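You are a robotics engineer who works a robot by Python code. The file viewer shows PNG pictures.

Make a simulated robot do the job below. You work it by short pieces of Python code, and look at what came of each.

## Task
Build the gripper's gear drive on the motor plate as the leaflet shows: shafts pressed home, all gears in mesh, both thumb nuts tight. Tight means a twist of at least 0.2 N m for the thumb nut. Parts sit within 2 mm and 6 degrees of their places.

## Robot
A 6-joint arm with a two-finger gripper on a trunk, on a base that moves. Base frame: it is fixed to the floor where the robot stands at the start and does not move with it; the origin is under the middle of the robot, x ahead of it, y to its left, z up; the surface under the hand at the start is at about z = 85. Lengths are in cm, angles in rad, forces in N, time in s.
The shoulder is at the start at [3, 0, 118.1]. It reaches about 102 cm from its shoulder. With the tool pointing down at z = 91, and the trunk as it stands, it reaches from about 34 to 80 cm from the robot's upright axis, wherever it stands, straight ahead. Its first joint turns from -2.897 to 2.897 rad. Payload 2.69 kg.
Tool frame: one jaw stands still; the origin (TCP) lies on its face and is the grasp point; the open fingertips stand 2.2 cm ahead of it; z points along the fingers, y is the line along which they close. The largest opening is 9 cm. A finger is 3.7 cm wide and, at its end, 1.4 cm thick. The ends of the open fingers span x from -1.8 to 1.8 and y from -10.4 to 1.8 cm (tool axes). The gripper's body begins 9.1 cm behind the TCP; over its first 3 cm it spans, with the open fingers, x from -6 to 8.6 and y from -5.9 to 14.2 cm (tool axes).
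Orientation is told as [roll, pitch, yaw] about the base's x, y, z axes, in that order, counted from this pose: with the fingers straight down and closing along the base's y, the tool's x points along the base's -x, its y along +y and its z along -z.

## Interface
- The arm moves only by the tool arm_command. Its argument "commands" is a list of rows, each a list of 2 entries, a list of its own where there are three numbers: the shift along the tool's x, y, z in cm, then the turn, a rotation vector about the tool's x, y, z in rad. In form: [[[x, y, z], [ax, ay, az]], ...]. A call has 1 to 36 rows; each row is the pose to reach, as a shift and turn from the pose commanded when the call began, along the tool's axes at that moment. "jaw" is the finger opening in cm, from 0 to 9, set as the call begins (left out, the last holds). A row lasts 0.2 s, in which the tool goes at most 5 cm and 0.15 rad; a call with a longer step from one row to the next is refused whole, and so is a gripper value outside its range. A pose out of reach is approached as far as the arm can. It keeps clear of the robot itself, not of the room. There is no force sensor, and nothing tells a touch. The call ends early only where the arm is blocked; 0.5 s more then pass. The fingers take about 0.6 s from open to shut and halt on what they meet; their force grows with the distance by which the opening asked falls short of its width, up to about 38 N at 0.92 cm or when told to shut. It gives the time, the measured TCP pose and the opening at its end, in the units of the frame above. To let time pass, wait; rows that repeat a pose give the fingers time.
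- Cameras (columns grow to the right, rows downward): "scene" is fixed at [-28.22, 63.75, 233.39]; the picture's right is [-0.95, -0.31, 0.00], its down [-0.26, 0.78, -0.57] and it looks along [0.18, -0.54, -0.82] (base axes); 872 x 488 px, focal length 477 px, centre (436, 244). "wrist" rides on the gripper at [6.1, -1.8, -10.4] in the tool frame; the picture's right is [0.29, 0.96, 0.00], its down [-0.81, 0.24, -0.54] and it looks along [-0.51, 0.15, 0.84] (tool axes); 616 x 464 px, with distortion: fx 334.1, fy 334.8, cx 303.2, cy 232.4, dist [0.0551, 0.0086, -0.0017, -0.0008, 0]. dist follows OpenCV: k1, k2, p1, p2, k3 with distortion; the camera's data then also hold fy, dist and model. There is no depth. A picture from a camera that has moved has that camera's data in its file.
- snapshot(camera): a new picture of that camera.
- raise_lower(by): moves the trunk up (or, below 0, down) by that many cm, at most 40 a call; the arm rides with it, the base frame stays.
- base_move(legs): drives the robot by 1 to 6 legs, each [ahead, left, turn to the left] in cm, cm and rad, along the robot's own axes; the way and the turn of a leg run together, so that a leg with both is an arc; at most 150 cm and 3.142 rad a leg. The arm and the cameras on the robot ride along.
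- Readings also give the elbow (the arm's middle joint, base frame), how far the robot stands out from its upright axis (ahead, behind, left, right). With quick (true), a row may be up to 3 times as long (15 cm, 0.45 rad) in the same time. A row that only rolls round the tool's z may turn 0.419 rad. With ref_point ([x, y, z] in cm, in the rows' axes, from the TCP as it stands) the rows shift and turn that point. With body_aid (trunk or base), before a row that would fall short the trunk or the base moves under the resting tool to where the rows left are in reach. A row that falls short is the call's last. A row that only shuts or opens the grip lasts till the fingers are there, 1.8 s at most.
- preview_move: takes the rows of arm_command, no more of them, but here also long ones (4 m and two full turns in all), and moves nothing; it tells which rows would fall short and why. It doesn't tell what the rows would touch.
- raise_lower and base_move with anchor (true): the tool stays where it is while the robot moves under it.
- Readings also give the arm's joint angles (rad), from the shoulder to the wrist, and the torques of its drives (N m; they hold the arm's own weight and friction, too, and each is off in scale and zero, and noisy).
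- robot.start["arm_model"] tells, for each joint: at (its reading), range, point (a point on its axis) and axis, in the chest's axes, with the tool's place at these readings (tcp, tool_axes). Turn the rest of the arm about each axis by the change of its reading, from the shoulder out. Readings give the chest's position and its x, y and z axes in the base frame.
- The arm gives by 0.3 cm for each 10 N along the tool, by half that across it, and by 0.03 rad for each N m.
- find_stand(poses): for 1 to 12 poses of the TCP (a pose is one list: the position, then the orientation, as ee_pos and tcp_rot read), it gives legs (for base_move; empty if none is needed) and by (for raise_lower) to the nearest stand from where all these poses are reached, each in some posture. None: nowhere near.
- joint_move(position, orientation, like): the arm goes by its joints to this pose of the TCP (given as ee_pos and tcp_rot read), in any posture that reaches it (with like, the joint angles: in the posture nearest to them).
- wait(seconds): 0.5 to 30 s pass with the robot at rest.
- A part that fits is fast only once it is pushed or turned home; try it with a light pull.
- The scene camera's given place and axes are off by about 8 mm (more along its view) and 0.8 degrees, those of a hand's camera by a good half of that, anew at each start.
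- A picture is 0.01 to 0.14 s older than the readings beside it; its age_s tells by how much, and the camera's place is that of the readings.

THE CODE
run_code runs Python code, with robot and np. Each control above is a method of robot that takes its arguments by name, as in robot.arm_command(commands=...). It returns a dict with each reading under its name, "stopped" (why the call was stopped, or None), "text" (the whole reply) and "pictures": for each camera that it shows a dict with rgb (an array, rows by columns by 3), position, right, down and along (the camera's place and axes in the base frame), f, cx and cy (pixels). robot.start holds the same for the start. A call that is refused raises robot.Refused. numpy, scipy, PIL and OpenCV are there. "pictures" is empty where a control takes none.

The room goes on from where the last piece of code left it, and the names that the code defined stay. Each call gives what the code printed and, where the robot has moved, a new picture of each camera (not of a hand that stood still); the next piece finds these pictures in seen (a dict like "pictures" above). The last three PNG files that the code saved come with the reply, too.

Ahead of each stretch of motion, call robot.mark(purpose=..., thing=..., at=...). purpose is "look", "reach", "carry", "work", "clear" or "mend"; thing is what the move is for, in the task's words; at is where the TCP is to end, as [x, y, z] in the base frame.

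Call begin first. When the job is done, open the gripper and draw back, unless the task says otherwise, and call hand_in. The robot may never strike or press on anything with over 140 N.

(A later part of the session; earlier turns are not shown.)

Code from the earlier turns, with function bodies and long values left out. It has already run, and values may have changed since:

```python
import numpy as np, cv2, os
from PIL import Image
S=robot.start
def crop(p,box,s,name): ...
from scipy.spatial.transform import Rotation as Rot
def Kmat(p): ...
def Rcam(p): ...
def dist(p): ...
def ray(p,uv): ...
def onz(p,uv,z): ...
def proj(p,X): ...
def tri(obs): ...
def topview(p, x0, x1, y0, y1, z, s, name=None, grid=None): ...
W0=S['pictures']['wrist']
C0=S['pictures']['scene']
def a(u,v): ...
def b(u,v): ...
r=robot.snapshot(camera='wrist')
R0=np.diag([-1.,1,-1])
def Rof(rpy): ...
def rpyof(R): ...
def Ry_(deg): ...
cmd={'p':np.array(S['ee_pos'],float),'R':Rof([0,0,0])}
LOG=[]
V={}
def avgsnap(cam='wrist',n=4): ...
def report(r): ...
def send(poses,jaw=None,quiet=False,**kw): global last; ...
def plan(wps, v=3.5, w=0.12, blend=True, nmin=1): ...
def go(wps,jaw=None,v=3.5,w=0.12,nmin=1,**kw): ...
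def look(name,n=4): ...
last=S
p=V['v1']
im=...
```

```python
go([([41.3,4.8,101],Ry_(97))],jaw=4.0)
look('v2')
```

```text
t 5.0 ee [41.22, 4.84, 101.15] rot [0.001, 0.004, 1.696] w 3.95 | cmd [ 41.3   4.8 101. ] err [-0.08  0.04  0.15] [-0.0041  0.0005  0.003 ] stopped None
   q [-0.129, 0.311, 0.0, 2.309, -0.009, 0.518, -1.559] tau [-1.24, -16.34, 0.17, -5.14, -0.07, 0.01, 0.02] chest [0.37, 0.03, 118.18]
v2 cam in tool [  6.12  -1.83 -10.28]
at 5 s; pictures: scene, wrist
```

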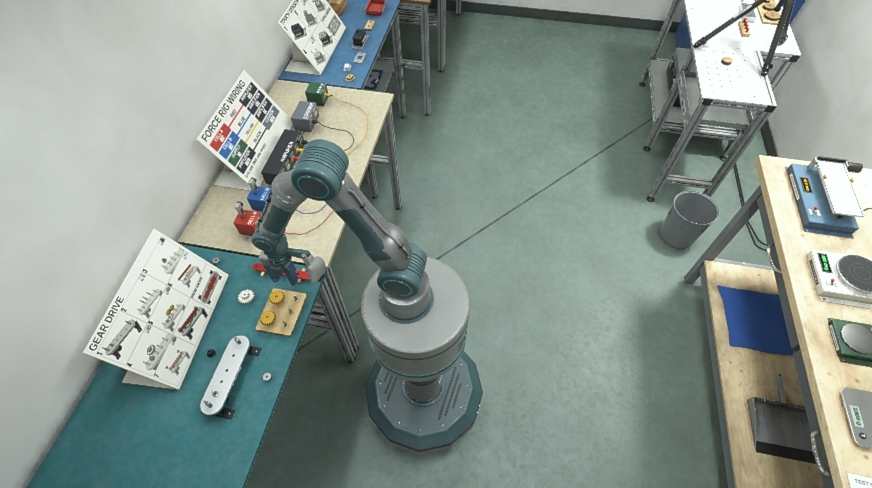

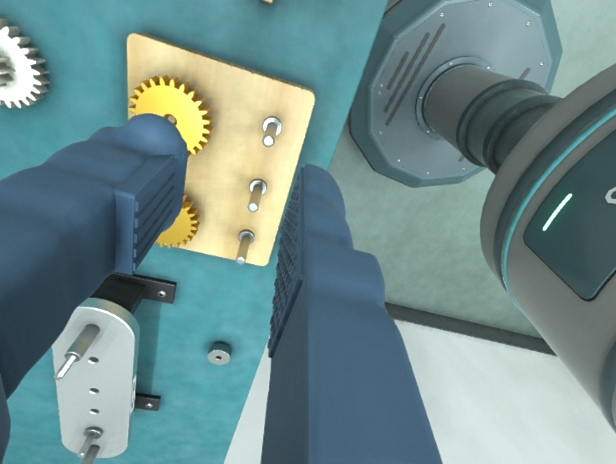

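```python
def zoom(p,box,s,name,marks=None):
    x0,y0,x1,y1=box
    M=np.array([[s,0,-(x0-0.5)*s-0.5],[0,s,-(y0-0.5)*s-0.5]],float)
    im=cv2.warpAffine(p['rgb'],M,(int((x1-x0)*s),int((y1-y0)*s)),flags=cv2.INTER_CUBIC)
    st=10 if s>=5 else 20
    for x in range(int(np.ceil(x0/st)*st),x1,st):
        c=int(round(x*s+M[0,2])); cv2.line(im,(c,0),(c,8),(255,0,255),1); cv2.putText(im,str(x),(c-12,20),0,0.4,(255,0,255),1)
    for y in range(int(np.ceil(y0/st)*st),y1,st):
        c=int(round(y*s+M[1,2])); cv2.line(im,(0,c),(8,c),(255,0,255),1); cv2.putText(im,str(y),(10,c+4),0,0.4,(255,0,255),1)
    for m in (marks or []):
        uv,col=m if isinstance(m,tuple) else (m,(255,0,0))
        for u,v in np.atleast_2d(uv):
            if abs(u)<5000 and abs(v)<5000: cv2.circle(im,(int(round((u*s+M[0,2])*16)),int(round((v*s+M[1,2])*16))),20,col,-1,cv2.LINE_AA,4)
    if name: Image.fromarray(im).save(name)
    return im
zoom(V['v2'],(200,90,330,280),6,'a.png'); zoom(V['v2'],(40,270,240,464),6,'b.png'); zoom(V['v2'],(100,130,360,380),4,'c.png');
```

```text
at 5 s; pictures: a.png, b.png, c.png
```

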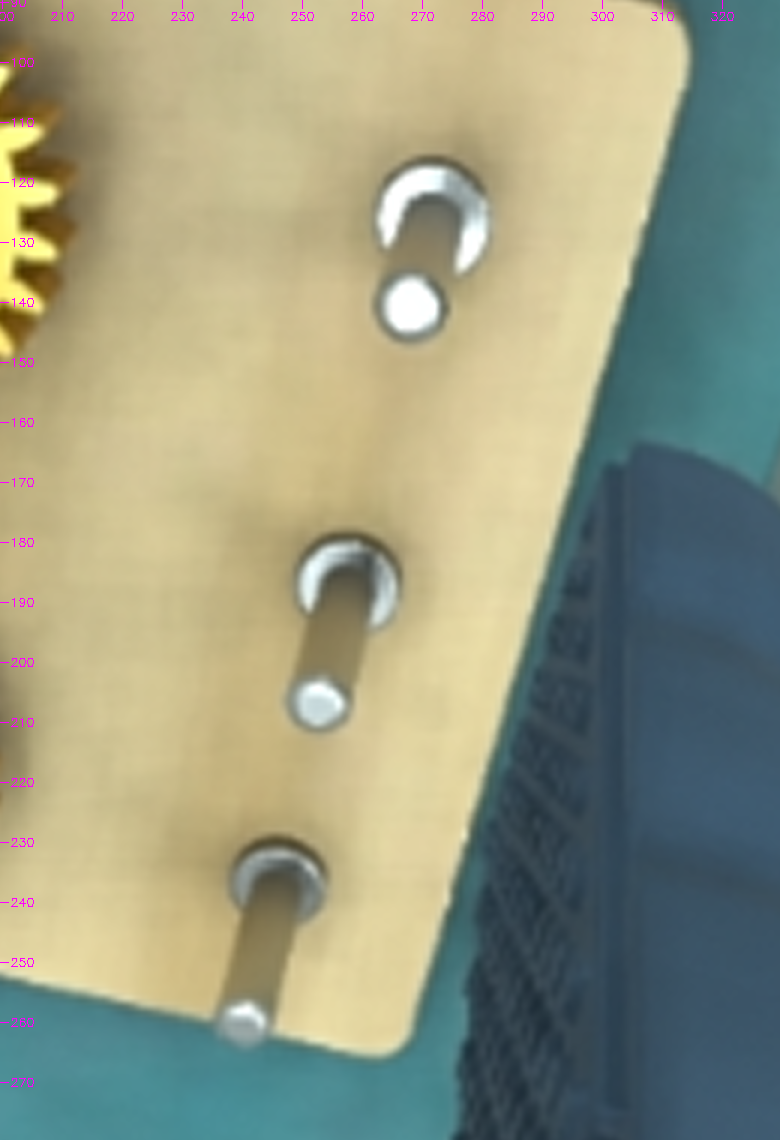

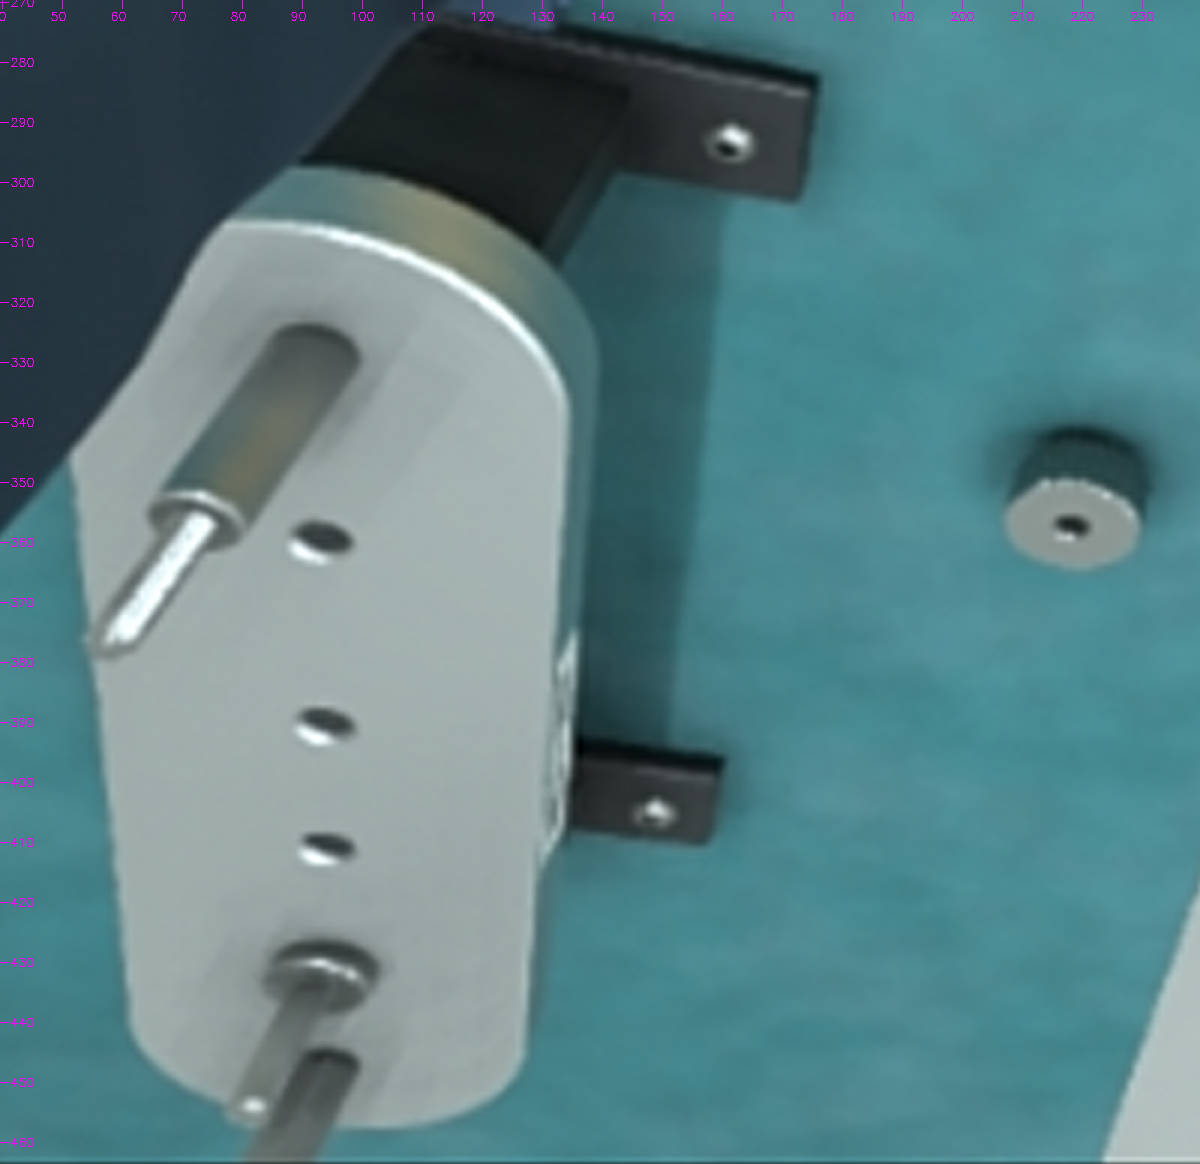

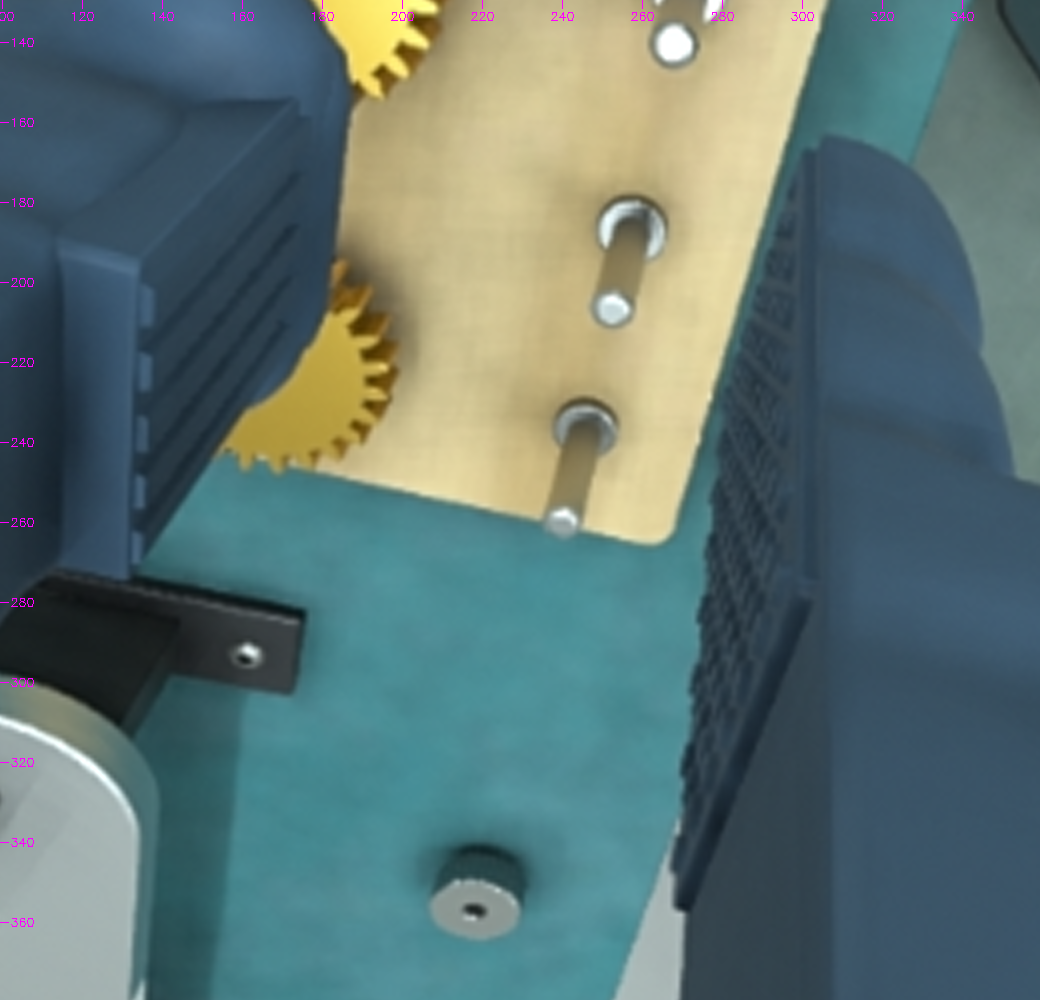

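```python
def sheet(items,name,half=14,s=8,cols=5):
    tiles=[]
    for lab,p,uv in items:
        u,v=int(round(uv[0])),int(round(uv[1]))
        t=zoom(p,(u-half,v-half,u+half,v+half),s,None,[np.array(uv)])
        cv2.putText(t,lab,(30,t.shape[0]-6),0,0.5,(255,255,0),1); tiles.append(t)
    while len(tiles)%cols: tiles.append(np.zeros_like(tiles[0]))
    Image.fromarray(np.vstack([np.hstack(tiles[i:i+cols]) for i in range(0,len(tiles),cols)])).save(name)
def z2(box,s,u,v): return (box[0]-0.5+(u+0.5)/s, box[1]-0.5+(v+0.5)/s)
OBS={}
def add(view,**kw):
    for k,uv in kw.items(): OBS[(view,k)]=np.array(uv,float)
f=lambda u,v:z2((300,50),8,u,v); g=lambda u,v:z2((430,140),7,u,v)
add('v0',s1=f(399,323),s2=f(756,381),s3=f(1104,438),g1=f(354,770),g2=f(853,844),h1=g(606,496),h2=g(862,532),h3=g(1056,559),scrA=g(336,158),scrA2=g(171,502),pin=g(231,807),fc1=g(425,103),fc2=g(288,88),nut1=b(1217,321),nut2=b(139,900),br0=b(208,131),br1=b(196,267),br2=b(182,398),br3=b(174,486),br4=b(157,641))
f=lambda u,v:z2((140,70),5,u,v)
add('v1',s1=f(831,316),s3=f(1069,717),g1=f(585,501),wg=f(193,744),br1=(216,44),br2=f(175,19),br3=f(29,120),br0=(256,14),br4=(90,131),nut1=(407,294),pin=(262,330.5))
f=lambda u,v:z2((200,90),6,u,v); g=lambda u,v:z2((40,270),6,u,v)
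add('v2',s1=f(411,306),s2=f(319,704),s3=f(243,1021),h1=g(321,542),h2=g(325,726),h3=g(327,849),scrA=g(730,143),scrB=g(655,813),nut1=g(1071,526),fc1=g(801,202),fc2=g(816,88))
sheet([(v+k,V[v],uv) for (v,k),uv in OBS.items() if v=='v0'],'a.png')
sheet([(v+k,V[v],uv) for (v,k),uv in OBS.items() if v!='v0'],'b.png')
```

```text
at 5 s; pictures: a.png, b.png
```

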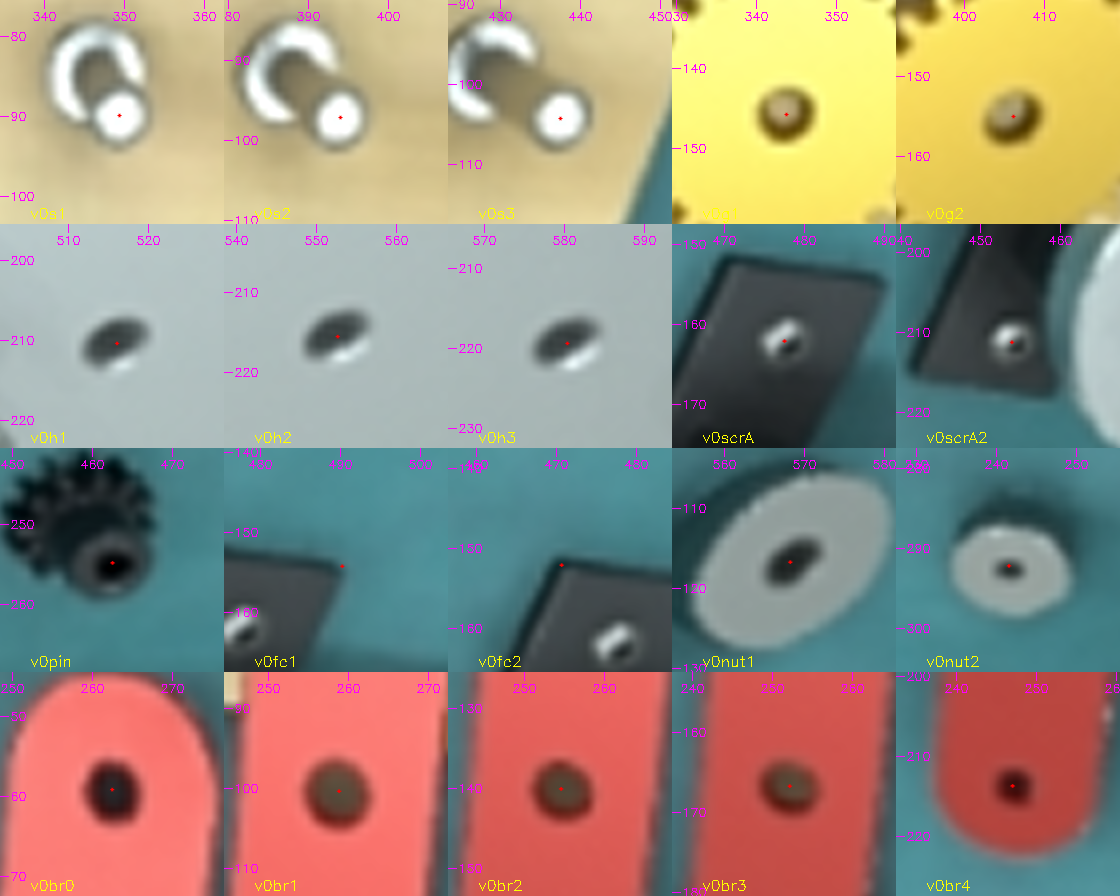

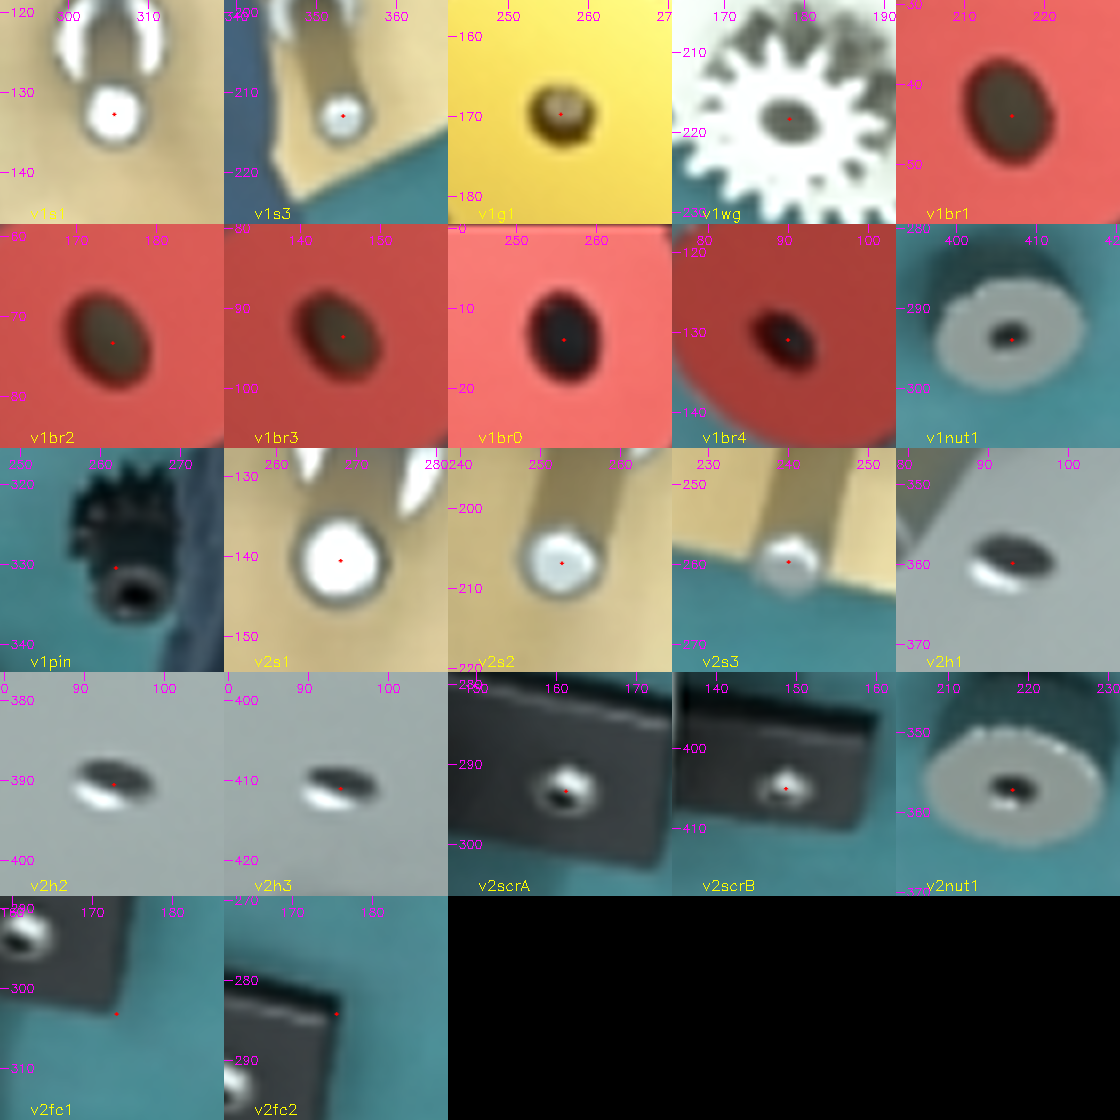

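```python
from scipy.optimize import least_squares
add('v1',br1=(215.6,43.5),br2=(174.0,74.0),br3=(144.8,93.5),br0=(256.1,13.6),br4=(89.7,131.3),nut1=(406.6,293.4),pin=(264.2,333.7))
OBS[('v0','br0')]+=(0.1,0.3);OBS[('v0','br1')]+=(-0.2,0.4);OBS[('v0','br2')]+=(0.1,0.3);OBS[('v0','br3')]+=(0,0.3);OBS[('v0','br4')]+=(0.2,0.2);OBS[('v0','nut2')]+=(0.1,0.6);OBS[('v0','nut1')]+=(0.3,0.1)
for v in('v0','v2'):
    for k in('fc1','fc2'): OBS.pop((v,k))
add('v0',scrA=(477.8,162.7)); add('v2',scrA=(161.0,293.8),scrB=(148.5,405.5))
# given mount
Rm_list=[Rof(V[k]['rot']).T@Rcam(V[k]) for k in V]
for R in Rm_list: print(np.round(R.T,4).tolist())
RM=Rot.from_matrix(Rm_list).mean().as_matrix(); TM=np.array([6.1,-1.8,-10.4])
AM=S['arm_model']
def fk(q,chest=(0.3,0.03,118.1)):
    R=np.eye(3);t=np.zeros(3)
    for i in range(7):
        ax=np.array(AM['axis'][i]); 
        if np.linalg.norm(ax)<.5: continue
        Ri=Rot.from_rotvec(ax/np.linalg.norm(ax)*(q[i]-AM['at'][i])).as_matrix(); pt=np.array(AM['point'][i])
        t=R@(pt-Ri@pt)+t; R=R@Ri
    Rc=np.array(S['chest axes']).T
    return Rc@(R@np.array(AM['tcp'])+t)+chest, Rc@R@np.array(AM['tool_axes']).T
def meas(p):
    R1=Rof(p['rot']); R2=Rcam(p)@RM.T; R=Rot.from_matrix([R1,R2]).mean().as_matrix()
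    return (p['ee']+(p['position']-R@TM))/2,R
for k,p in V.items():
    t,R=meas(p); tf,Rf=fk(p['q']); print(k,'ee',p['ee'],'camtool',np.round(p['position']-R@TM,2),'fk',np.round(tf,2),'cmd',p['cmd'][0],np.round(rpyof(Rcam(p)@RM.T),4),p['rot'],np.round(rpyof(Rf),4))
HE=np.zeros(6); PT={}; DV={}
def camfrom(t,R,he=None,base=W0):
    he=HE if he is None else he
    Rc=R@Rot.from_rotvec(he[3:]).as_matrix()@RM
    return {'position':t+R@(TM+he[:3]),'right':Rc[:,0],'down':Rc[:,1],'along':Rc[:,2],'f':base['f'],'fy':base['fy'],'cx':base['cx'],'cy':base['cy'],'dist':base['dist']}
def toolpose(k,dv=None):
    t,R=meas(V[k]); dv=DV.get(k,np.zeros(6)) if dv is None else dv
    return t+dv[:3],Rot.from_rotvec(dv[3:]).as_matrix()@R
def cam(k):
    c=camfrom(*toolpose(k)); c['rgb']=V[k]['rgb']; c['img']=V[k]['img']; return c
def camT(k):
    c=camfrom(np.zeros(3),np.eye(3)); c['rgb']=V[k]['rgb']; c['img']=V[k]['img']; return c
EXTRA=[]
def BA(sp=0.06,sr=0.0015,spx=0.3,verbose=True):
    global HE
    views=sorted({v for v,k in OBS}); names=sorted({k for v,k in OBS if sum(1 for vv,kk in OBS if kk==k)>1})
    for n in names:
        if n not in PT: PT[n]=tri([(cam(v),OBS[(v,k)]) for v,k in OBS if k==n])[0]
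    M={v:meas(V[v]) for v in views}
    byv={v:[k for vv,k in OBS if vv==v and k in names] for v in views}
    x0=np.r_[HE,np.concatenate([DV.get(v,np.zeros(6)) for v in views]),np.concatenate([PT[n] for n in names])]
    def res(x):
        he=x[:6]; dv=x[6:6+6*len(views)].reshape(-1,6); P=dict(zip(names,x[6+6*len(views):].reshape(-1,3)))
        out=[]
        for i,v in enumerate(views):
            if not byv[v]: continue
            c=camfrom(M[v][0]+dv[i,:3],Rot.from_rotvec(dv[i,3:]).as_matrix()@M[v][1],he)
            out.append(((proj(c,[P[k] for k in byv[v]])-[OBS[(v,k)] for k in byv[v]])/spx).ravel())
        out+=[he[:3]/0.3,he[3:]/0.006,dv[:,:3].ravel()/sp,dv[:,3:].ravel()/sr]
        for e in EXTRA: out.append(np.atleast_1d(e(he,P)))
        return np.concatenate(out)
    s=least_squares(res,x0,loss='soft_l1',f_scale=2.0,x_scale='jac'); x=s.x
    sd=np.sqrt(np.diag(np.linalg.pinv(s.jac.T@s.jac)))
    HE=x[:6].copy()
    for i,v in enumerate(views): DV[v]=x[6+6*i:12+6*i].copy()
    o=6+6*len(views)
    for i,n in enumerate(names): PT[n]=x[o+3*i:o+3*i+3].copy()
    print('cost',round(s.cost,1),'HE',np.round(HE,4),'sd',np.round(sd[:6],4))
    if verbose:
        for v in views: print(v,np.round(DV[v],4),{k:np.round(proj(cam(v),PT[k])[0]-OBS[(v,k)],1).tolist() for k in byv[v] if np.abs(proj(cam(v),PT[k])[0]-OBS[(v,k)]).max()>0.5})
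        for i,n in enumerate(names): print(n,np.round(PT[n],2),np.round(sd[o+3*i:o+3*i+3],2))
BA()
c=camT('v2')
pad=np.array([[x,0,z] for x in(-1.85,0,1.85) for z in np.arange(-2.2,2.3,0.55)])
zoom(c,(200,130,400,380),4,'a.png',[proj(c,pad)]);
```

```text
[[0.2885, 0.9575, -0.0014], [-0.807, 0.2424, -0.5385], [-0.5152, 0.1565, 0.8427]]
[[0.287, 0.9579, 0.0005], [-0.8086, 0.2425, -0.536], [-0.5136, 0.1535, 0.8442]]
[[0.2869, 0.958, 0.0013], [-0.8089, 0.243, -0.5353], [-0.5131, 0.1526, 0.8446]]
v0 ee [ 43.59   0.18 119.13] camtool [ 43.78   0.14 119.03] fk [ 43.58   0.23 119.24] cmd [ 43.59   0.18 119.13] [0.0001 0.0003 0.0001] [-0.002  0.002 -0.001] [-0.0001 -0.0014 -0.    ]
v1 ee [ 42.29   3.08 111.13] camtool [ 42.39   2.89 111.17] fk [ 42.18   3.01 111.29] cmd [ 42.3   3.  111. ] [-5.000e-04  5.600e-03  8.695e-01] [0.    0.005 0.87 ] [-0.0018  0.0055  0.8708]
v2 ee [ 41.22   4.84 101.15] camtool [ 41.26   4.82 101.02] fk [ 41.09   4.86 101.29] cmd [ 41.3   4.8 101. ] [-5.0000e-04  5.1000e-03  1.6954e+00] [1.000e-03 4.000e-03 1.696e+00] [-0.0035  0.0045  1.6958]
cost 4.0 HE [ 1.374e-01  5.571e-01  1.300e-03 -3.300e-03 -2.400e-03 -5.000e-04] sd [0.1317 0.1319 0.3    0.0037 0.0038 0.006 ]
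v0 [ 0.0081  0.0155  0.0129  0.0001 -0.0003  0.0001] {}
v1 [-0.0024 -0.011  -0.0212 -0.0002  0.0004  0.0009] {}
v2 [-0.0058 -0.0044  0.0081  0.0002 -0.0001 -0.0011] {}
br0 [42.92 -4.19 86.01] [0.18 0.11 1.51]
br1 [47.26 -3.66 86.46] [0.4  0.11 1.81]
br2 [51.39 -3.02 88.54] [0.45 0.11 1.29]
br3 [55.85 -2.71 86.19] [0.54 0.13 1.24]
br4 [62.9  -1.88 86.72] [0.62 0.16 1.01]
g1 [48.98  7.8  88.16] [0.21 0.21 0.75]
h1 [50.07 31.64 90.72] [0.23 0.44 0.48]
h2 [49.44 36.47 90.72] [0.26 0.53 0.51]
h3 [48.98 40.12 90.71] [0.28 0.61 0.53]
nut1 [38.72 33.42 85.97] [0.22 0.47 0.55]
pin [60.57 32.15 86.62] [0.47 0.72 0.83]
s1 [42.54  5.86 89.82] [0.08 0.12 0.52]
s2 [41.86 10.87 89.82] [0.1  0.16 0.46]
s3 [41.2  15.82 89.84] [0.12 0.2  0.43]
scrA [46.84 26.68 85.44] [0.19 0.4  0.55]
at 5 s; pictures: a.png
```

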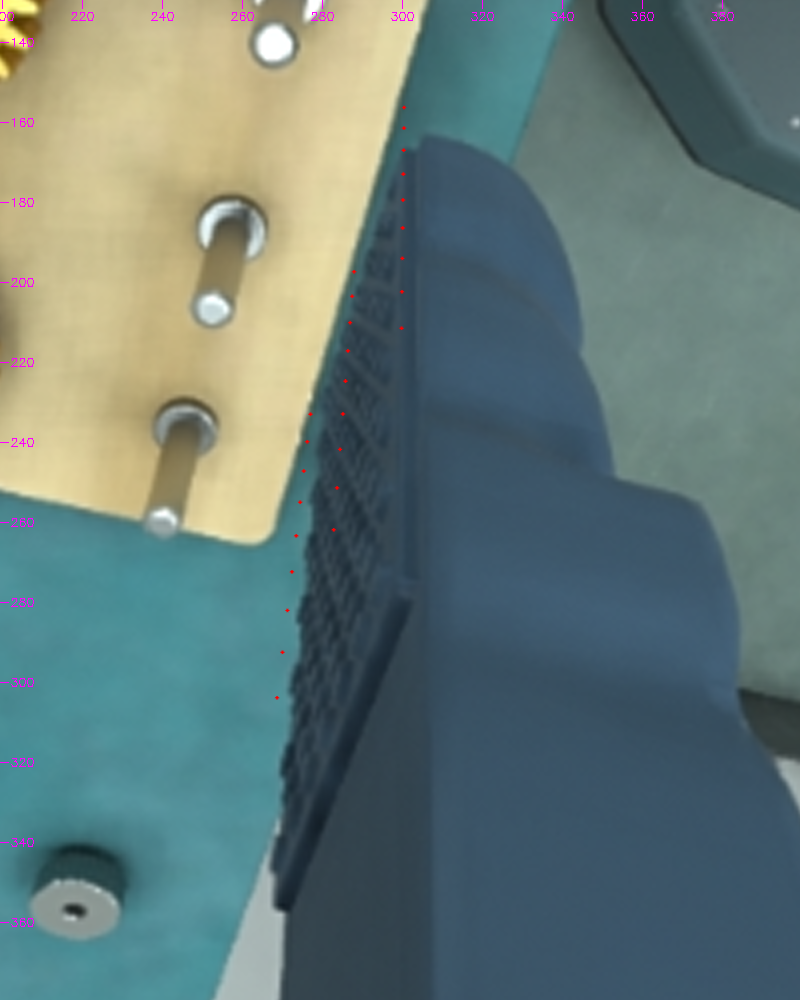

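```python
def RY(deg,roll=0.0,pitch=-0.004): return Rof([roll,pitch,np.radians(deg)])
def tcp_for(P,off,deg): return np.array(P,float)-Ry_(deg)@np.array(off,float)
YAW=97.3
t=tcp_for([42.54,5.86,90.0],[0.7,-1.0,4.0],YAW); print(t)
go([(t,RY(YAW))],jaw=2.5,v=2.5)
look('v3')
c=cam('v3')
zoom(c,(200,90,340,330),5,'a.png',[proj(c,[PT['s1'],PT['s2'],PT['s3']])]);
```

```text
[41.45916033  6.4272615  94.        ]
t 6.4 ee [41.44, 6.37, 93.99] rot [0.004, -0.003, 1.694] w 2.5 | cmd [41.46  6.43 94.  ] err [-0.02 -0.06 -0.01] [-0.0015  0.0038 -0.0042] stopped None
   q [-0.164, 0.49, 0.0, 2.314, 0.01, 0.337, -1.541] tau [-0.7, -18.52, -0.02, -3.79, 0.0, 0.15, 0.0] chest [0.38, 0.04, 118.18]
v3 cam in tool [  6.09  -1.76 -10.6 ]
at 6 s; pictures: scene, wrist, a.png
```

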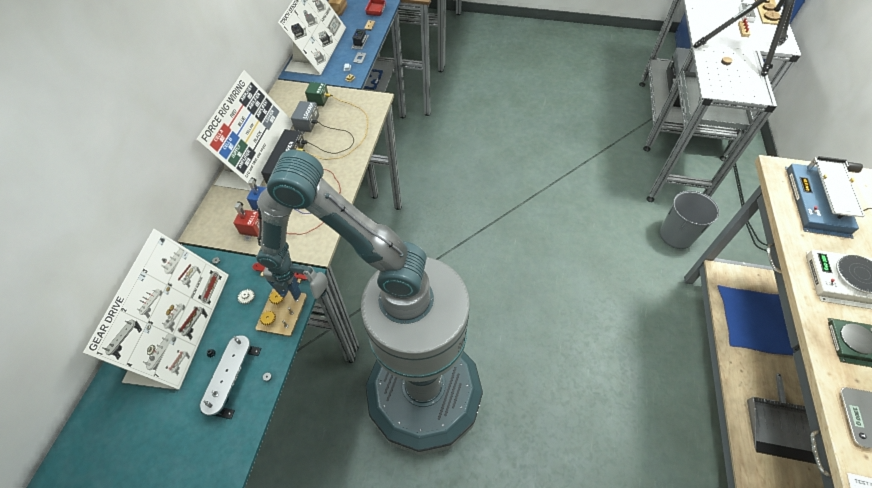

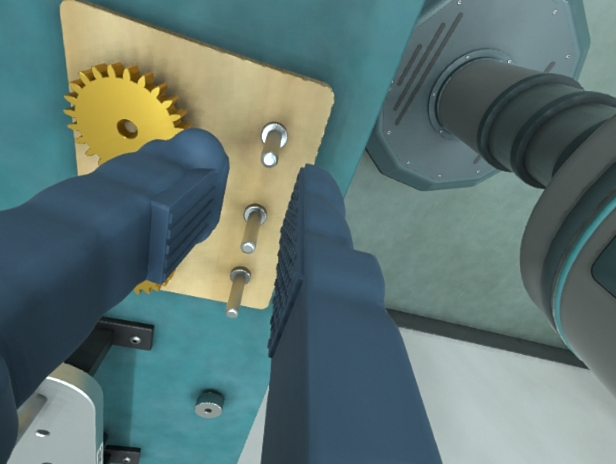

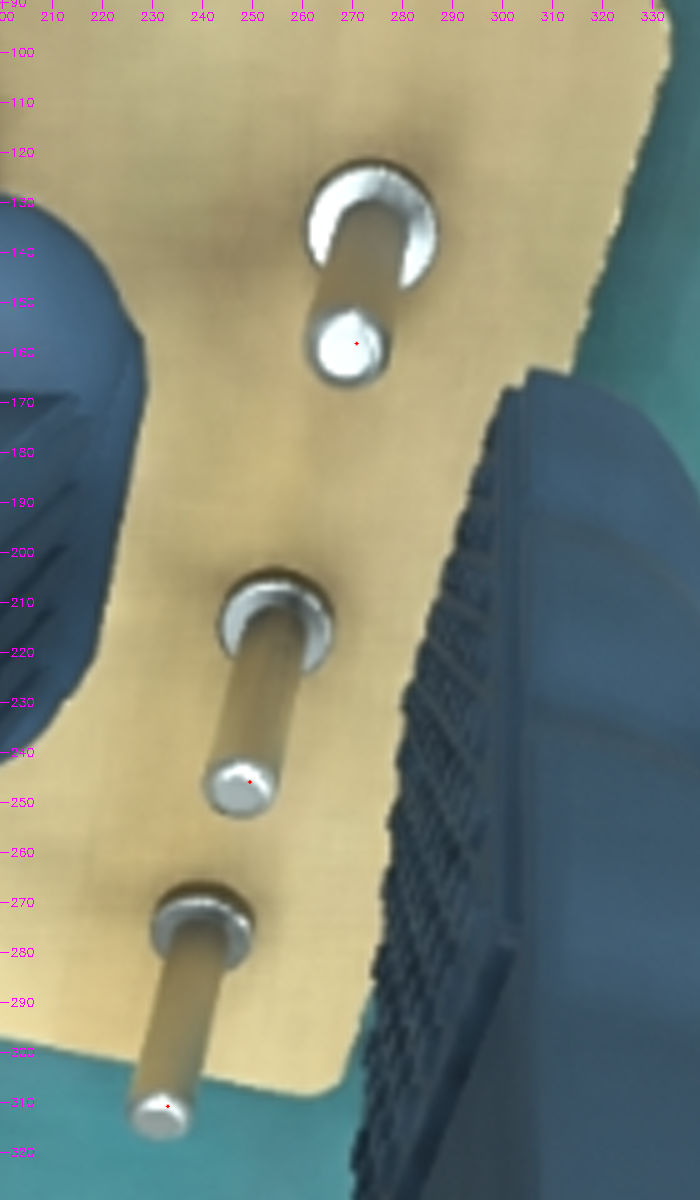

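```python
f=lambda u,v:z2((200,90),5,u,v)
add('v3',s1=f(348,347),s2=f(241,787),s3=f(161,1116),c1=f(373,232),c2=f(277,628),c3=f(203,929),g1=(127,128),nut1=(207.5,409.5),scrA=(136,339),h1=(42,433),scrB=(125,460))
f=lambda u,v:z2((200,90),6,u,v)
add('v2',c1=f(434,221),c2=f(349,588),c3=f(279,884))
f=lambda u,v:z2((140,70),5,u,v)
add('v1',c1=f(830,271),c2=f(948,472),c3=f(1051,649))
f=lambda u,v:z2((300,50),8,u,v)
add('v0',c1=f(379,283),c2=f(708,337),c3=f(1032,391))
sheet([(v+k,V[v],uv) for (v,k),uv in OBS.items() if v=='v3' or k[0]=='c'],'a.png')
zoom(V['v3'],(120,110,330,370),5,'b.png');
```

```text
at 6 s; pictures: a.png, b.png
```

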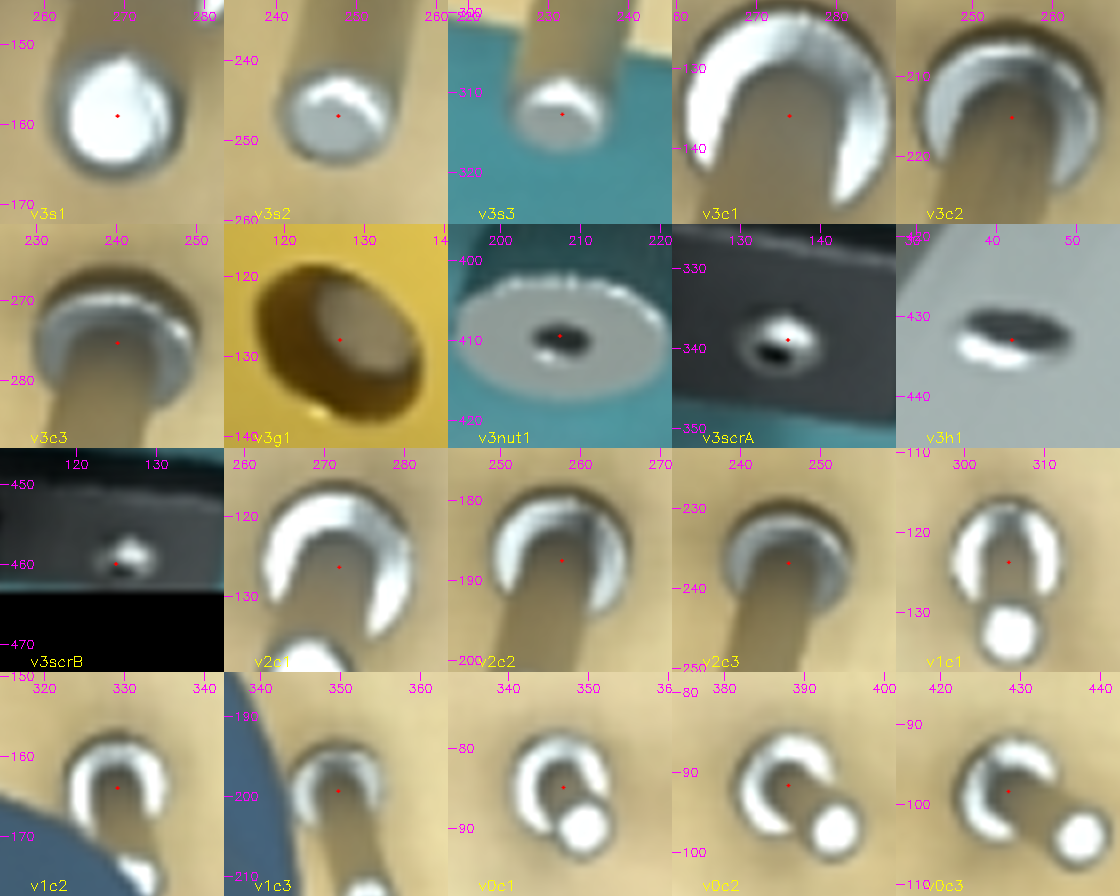

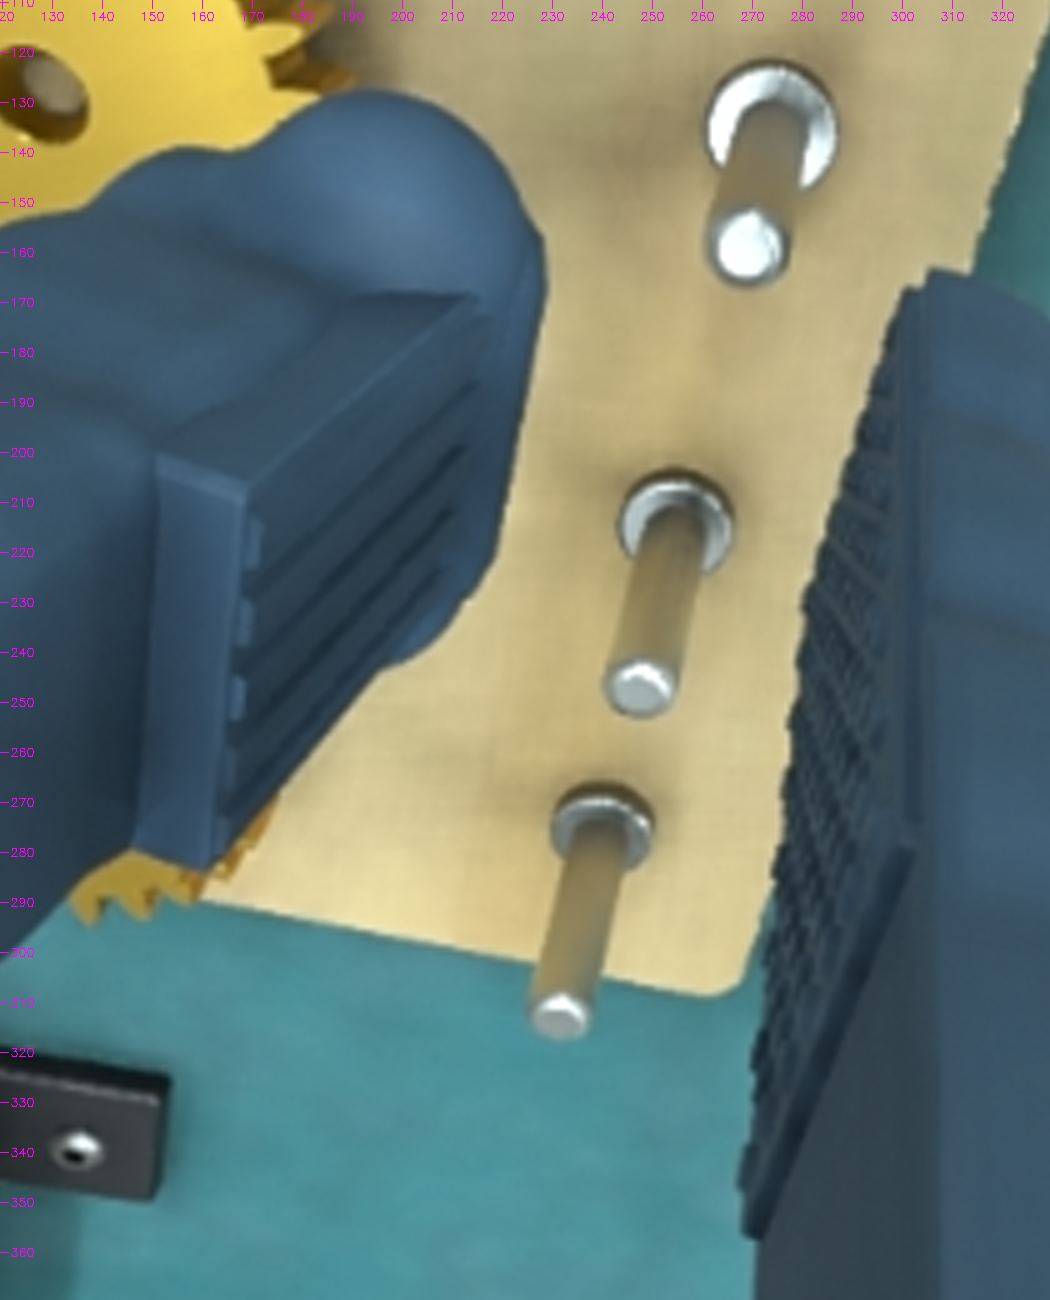

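```python
add('v3',s1=(269.0,159.4),s2=(247.6,247.8),s3=(231.6,313.8),c1=(273.9,137.0),c2=(254.8,215.6),c3=(239.8,276.0),g1=(126.9,128.4),nut1=(207.4,410.2),scrA=(134.9,339.7),h1=(42.2,432.9),scrB=(125.9,459.9))
add('v2',s2=(252.6,207.3),s3=(240.0,260.4),c3=(246.0,237.3),c2=(257.7,187.9))
EXTRA[:]=[lambda he,P:np.r_[(P['s1'][2]-P['s2'][2]),(P['s3'][2]-P['s2'][2]),(P['c1'][2]-P['c2'][2]),(P['c3'][2]-P['c2'][2]),P['h1'][2]-P['h2'][2],P['h3'][2]-P['h2'][2],P['scrA'][2]-P['scrB'][2]]/0.02,
 lambda he,P:np.array([P['br%d'%i][2]-P['br0'][2] for i in range(1,5)])/0.02]
BA()
c=camT('v3')
def sym(uvn,uvf):
    s=least_squares(lambda x:np.r_[proj(c,[x[0],x[1],x[2]])[0]-uvn,proj(c,[-x[0],x[1],x[2]])[0]-uvf],[1.5,-1,0]); return np.round(s.x,2),np.round(s.fun,1)
print('mov upper 2.5',sym((168.5,207),(162,282)),'lower',sym((215,169),(207,233)))
print('mov upper 3.95',sym((134,195),(132,274)),'lower',sym((174,155),(168,224)))
print('static upper',sym((298,274),(267.5,346)),'back',sym((302.5,279),(271,357)),'tip',sym((300.5,168),(279.5,230)))
for k in('s1','c1'):
    t,R=toolpose('v3'); print(k,R.T@(PT[k]-t))
for k,px in(('s1',16.6),('c1',26.2)):
    cc=cam('v3'); print(k,px/334.1*((PT[k]-cc['position'])@cc['along']))
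```

```text
cost 12.2 HE [ 9.350e-02  6.855e-01  1.100e-03  2.000e-04 -2.200e-03 -0.000e+00] sd [0.0859 0.1008 0.2999 0.0027 0.0025 0.0059]
v0 [ 0.0124  0.0212 -0.0053  0.0001 -0.0003  0.0002] {}
v1 [-0.0023 -0.0227  0.0124 -0.0003  0.0003  0.0006] {}
v2 [ 0.011   0.023  -0.0025  0.0008 -0.0004 -0.0013] {}
v3 [-0.0213 -0.0216 -0.0045 -0.0004  0.0001  0.0004] {}
br0 [42.79 -4.1  87.47] [0.11 0.08 0.66]
br1 [47.06 -3.61 87.47] [0.16 0.08 0.66]
br2 [51.81 -3.05 87.47] [0.23 0.1  0.66]
br3 [55.32 -2.69 87.47] [0.28 0.12 0.66]
br4 [62.48 -1.89 87.47] [0.39 0.15 0.66]
c1 [42.53  5.86 86.78] [0.07 0.08 0.34]
c2 [41.87 10.8  86.78] [0.09 0.1  0.34]
c3 [41.22 15.72 86.78] [0.11 0.12 0.34]
g1 [48.82  7.62 88.82] [0.1  0.11 0.36]
h1 [49.95 31.23 91.06] [0.2  0.25 0.35]
h2 [49.34 35.99 91.06] [0.23 0.28 0.35]
h3 [48.88 39.56 91.06] [0.25 0.31 0.35]
nut1 [38.78 33.01 86.34] [0.2  0.25 0.36]
pin [60.23 31.54 87.24] [0.38 0.52 0.63]
s1 [42.52  5.77 90.3 ] [0.07 0.08 0.33]
s2 [41.86 10.69 90.3 ] [0.09 0.09 0.33]
s3 [41.19 15.59 90.3 ] [0.11 0.11 0.33]
scrA [46.79 26.38 85.78] [0.17 0.22 0.37]
scrB [44.24 46.41 85.78] [0.28 0.36 0.37]
mov upper 2.5 (array([ 1.3 , -3.22, -2.82]), array([ 0.4,  0. , -0.5, -0.1])) lower (array([ 1.3 , -2.66,  0.11]), array([ 1.3,  0.2, -1.4, -0.2]))
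mov upper 3.95 (array([ 1.33, -4.09, -2.72]), array([ 0.4,  0. , -0.4, -0. ])) lower (array([ 1.36, -4.03,  0.17]), array([ 0.2,  0. , -0.2, -0. ]))
static upper (array([ 1.34,  0.17, -4.33]), array([-1.5, -0.6,  1.8,  0.7])) back (array([ 1.43,  0.28, -4.58]), array([-0.5, -0.2,  0.6,  0.2])) tip (array([1.49, 0.15, 1.85]), array([-0.8, -0.2,  0.9,  0.3]))
s1 [ 0.72806325 -1.05668664  3.77841964]
c1 [ 0.64752341 -1.08796941  7.29157744]
s1 0.7341484245255228
c1 1.39376744200433
at 6 s; pictures: none, as the robot has not moved
```

```python
def padres(he,P):
    c=camfrom(np.zeros(3),np.eye(3),he)
    o=c['position']; dn=ray(c,(300.5,168)); df=ray(c,(279.5,230))
    # symmetric pair of tip corners -> y of the pad
    A=np.array([[dn[0],df[0]],[dn[2],-df[2]]]); l=np.linalg.solve(A,[-2*o[0],0])
    y=o[1]+(l[0]*dn[1]+l[1]*df[1])/2
    return (y-0.04)/0.06
EXTRA.append(padres); BA(verbose=False); print('pad y',padres(HE,None)*0.06+0.04)
for k in ('s1','s2','s3','h1','h2','h3'): print(k,np.round(PT[k],2))
PADY=padres(HE,None)*0.06+0.04-0.04
def intool(k,P): t,R=toolpose(k); return R.T@(np.array(P)-t)
print(intool('v3',PT['s1']), toolpose('v3')[0]-V['v3']['cmd'][0])
t1=tcp_for(PT['s1'],[0.3,PADY-0.75,1.6],YAW); t2=tcp_for(PT['s1'],[0.3,PADY-0.42,-0.3],YAW); print(t1,t2)
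go([(t1,RY(YAW,pitch=-0.002)),(t2,None)],v=1.2,jaw=2.0)
look('v4'); c=cam('v4')
zoom(c,(200,130,340,330),6,'a.png',[proj(c,[PT['s1'],PT['s2'],PT['s3'],PT['c1'],PT['c2'],PT['c3']])]);
```

```text
cost 12.7 HE [ 0.0979  0.6131  0.0018 -0.0011 -0.0029  0.0011] sd [0.0865 0.0727 0.2999 0.0024 0.0024 0.0059]
pad y 0.07757212312906203
s1 [42.57  5.77 90.28]
s2 [41.91 10.7  90.28]
s3 [41.25 15.61 90.29]
h1 [50.05 31.3  91.02]
h2 [49.45 36.08 91.02]
h3 [48.99 39.67 91.02]
[ 0.71872336 -1.11575253  3.78670798] [-0.06777921 -0.08652523  0.07587837]
[41.82881336  5.97948535 91.88377382] [42.15613853  6.02141667 89.98377382]
t 7.9 ee [42.1, 6.03, 90.05] rot [0.005, -0.003, 1.694] w 1.97 | cmd [42.16  6.02 89.98] err [-0.06  0.01  0.07] [ 0.0004  0.0051 -0.0042] stopped None
   q [-0.15, 0.604, 0.0, 2.288, 0.014, 0.253, -1.557] tau [-1.52, -20.04, 0.03, -2.73, -0.17, 0.01, 0.05] chest [0.41, 0.03, 118.18]
v4 cam in tool [  6.12  -1.9  -10.42]
at 8 s; pictures: scene, wrist, a.png
```

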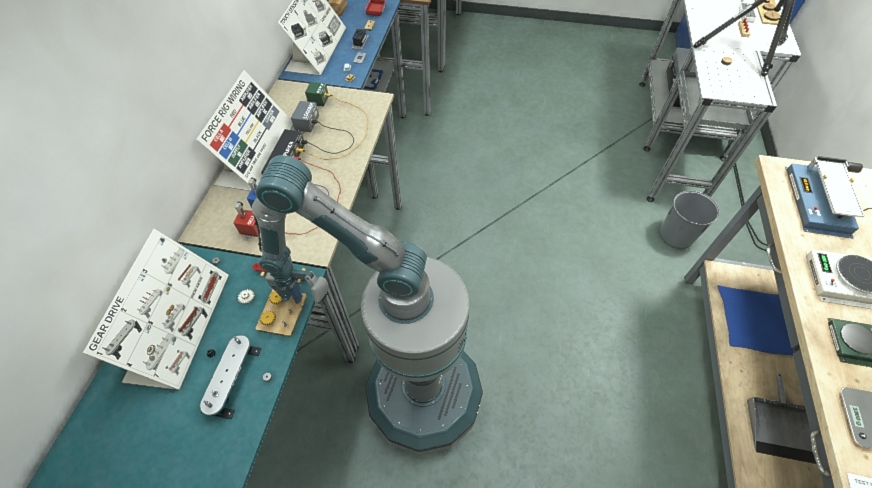

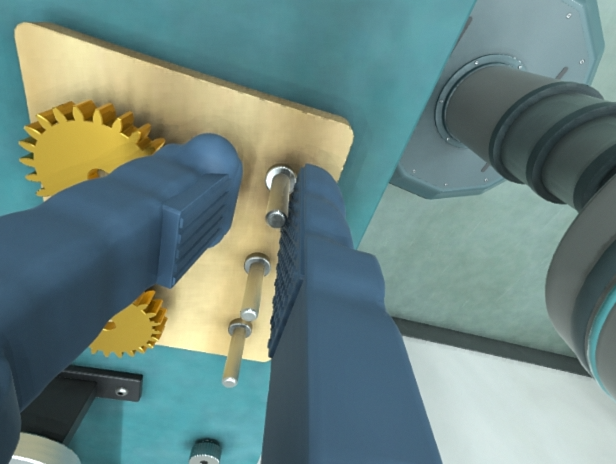

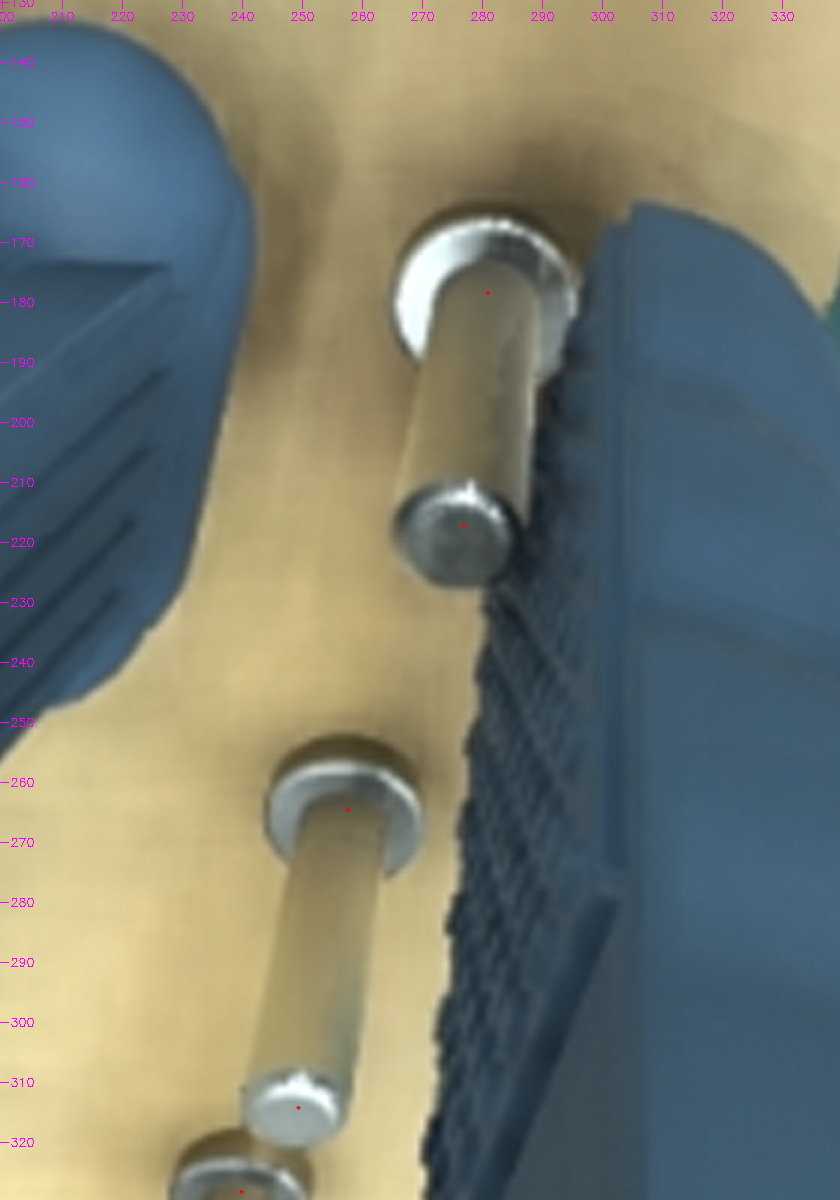

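```python
f=lambda u,v:z2((200,130),6,u,v)
add('v4',s1=f(456,543),c1=f(486,304),s2=f(292,1117),c2=f(345,820),s3=(229,382.5),c3=(239.7,330),scrA=(121.5,391),nut1=(204,461.5))
sheet([(v+k,V[v],uv) for (v,k),uv in OBS.items() if v=='v4'],'a.png',half=17,cols=4)
BA()
for k in('s1','c1'): print(k,np.round(intool('v4',PT[k]),2))
print('pad y',padres(HE,None)*0.06+0.04)
```

```text
cost 21.3 HE [ 1.504e-01  6.113e-01 -6.100e-03 -8.000e-04 -4.600e-03  5.000e-04] sd [0.0794 0.0694 0.2998 0.0023 0.0022 0.0058]
v0 [ 0.0214  0.0412  0.0014  0.0007 -0.0001  0.0005] {}
v1 [-0.0014 -0.009   0.0134 -0.0006  0.0002  0.0008] {}
v2 [ 0.0099  0.0321 -0.012   0.0004 -0.0001 -0.0012] {}
v3 [-0.0308  0.0025 -0.0068 -0.0012  0.0007  0.0005] {'s3': [-0.2, -0.5]}
v4 [ 0.0003 -0.0748  0.0041  0.0018 -0.001  -0.0007] {}
br0 [42.85 -4.11 87.32] [0.1  0.07 0.64]
br1 [47.15 -3.62 87.32] [0.15 0.08 0.64]
br2 [51.92 -3.06 87.32] [0.21 0.1  0.64]
br3 [55.45 -2.7  87.32] [0.27 0.11 0.64]
br4 [62.65 -1.89 87.32] [0.37 0.15 0.64]
c1 [42.58  5.83 86.87] [0.06 0.07 0.32]
c2 [41.92 10.78 86.88] [0.07 0.09 0.32]
c3 [41.27 15.7  86.88] [0.09 0.1  0.32]
g1 [48.89  7.64 88.81] [0.08 0.11 0.35]
h1 [50.03 31.29 91.08] [0.18 0.21 0.33]
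h2 [49.42 36.06 91.08] [0.2  0.23 0.33]
h3 [48.96 39.66 91.08] [0.22 0.25 0.33]
nut1 [38.84 33.02 86.41] [0.18 0.2  0.34]
pin [60.33 31.61 87.27] [0.34 0.49 0.6 ]
s1 [42.58  5.78 90.31] [0.05 0.07 0.31]
s2 [41.92 10.71 90.3 ] [0.07 0.08 0.31]
s3 [41.26 15.62 90.3 ] [0.09 0.09 0.31]
scrA [46.85 26.45 85.77] [0.15 0.18 0.34]
scrB [44.3  46.62 85.77] [0.26 0.28 0.34]
s1 [ 0.22 -0.4  -0.25]
c1 [ 0.18 -0.43  3.19]
pad y 0.08265334394356416
at 8 s; pictures: a.png
```

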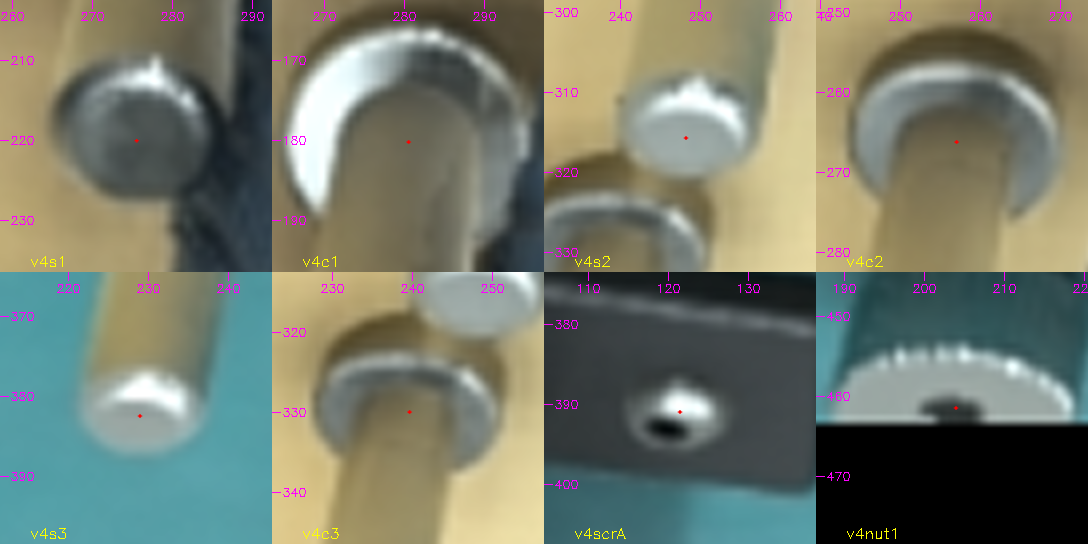

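```python
def grip(j): return send([(cmd['p'],cmd['R'])],jaw=j)
grip(0)
look('v5'); c=cam('v5')
zoom(c,(200,130,340,330),6,'a.png',[proj(camT('v4'),[intool('v4',PT[k]) for k in('s1','c1','s2','c2')])]);
```

```text
t 8.5 ee [42.16, 6.02, 89.97] rot [-0.004, -0.006, 1.695] w 0.8 | cmd [42.16  6.02 89.98] err [ 0.   -0.   -0.01] [ 0.0045 -0.0035 -0.0032] stopped None
   q [-0.15, 0.602, 0.0, 2.29, 0.019, 0.243, -1.562] tau [-0.95, -19.39, 0.07, -2.99, -0.02, 0.23, -0.03] chest [0.4, 0.03, 118.18]
v5 cam in tool [  6.03  -1.95 -10.4 ]
at 9 s; pictures: scene, wrist, a.png
```

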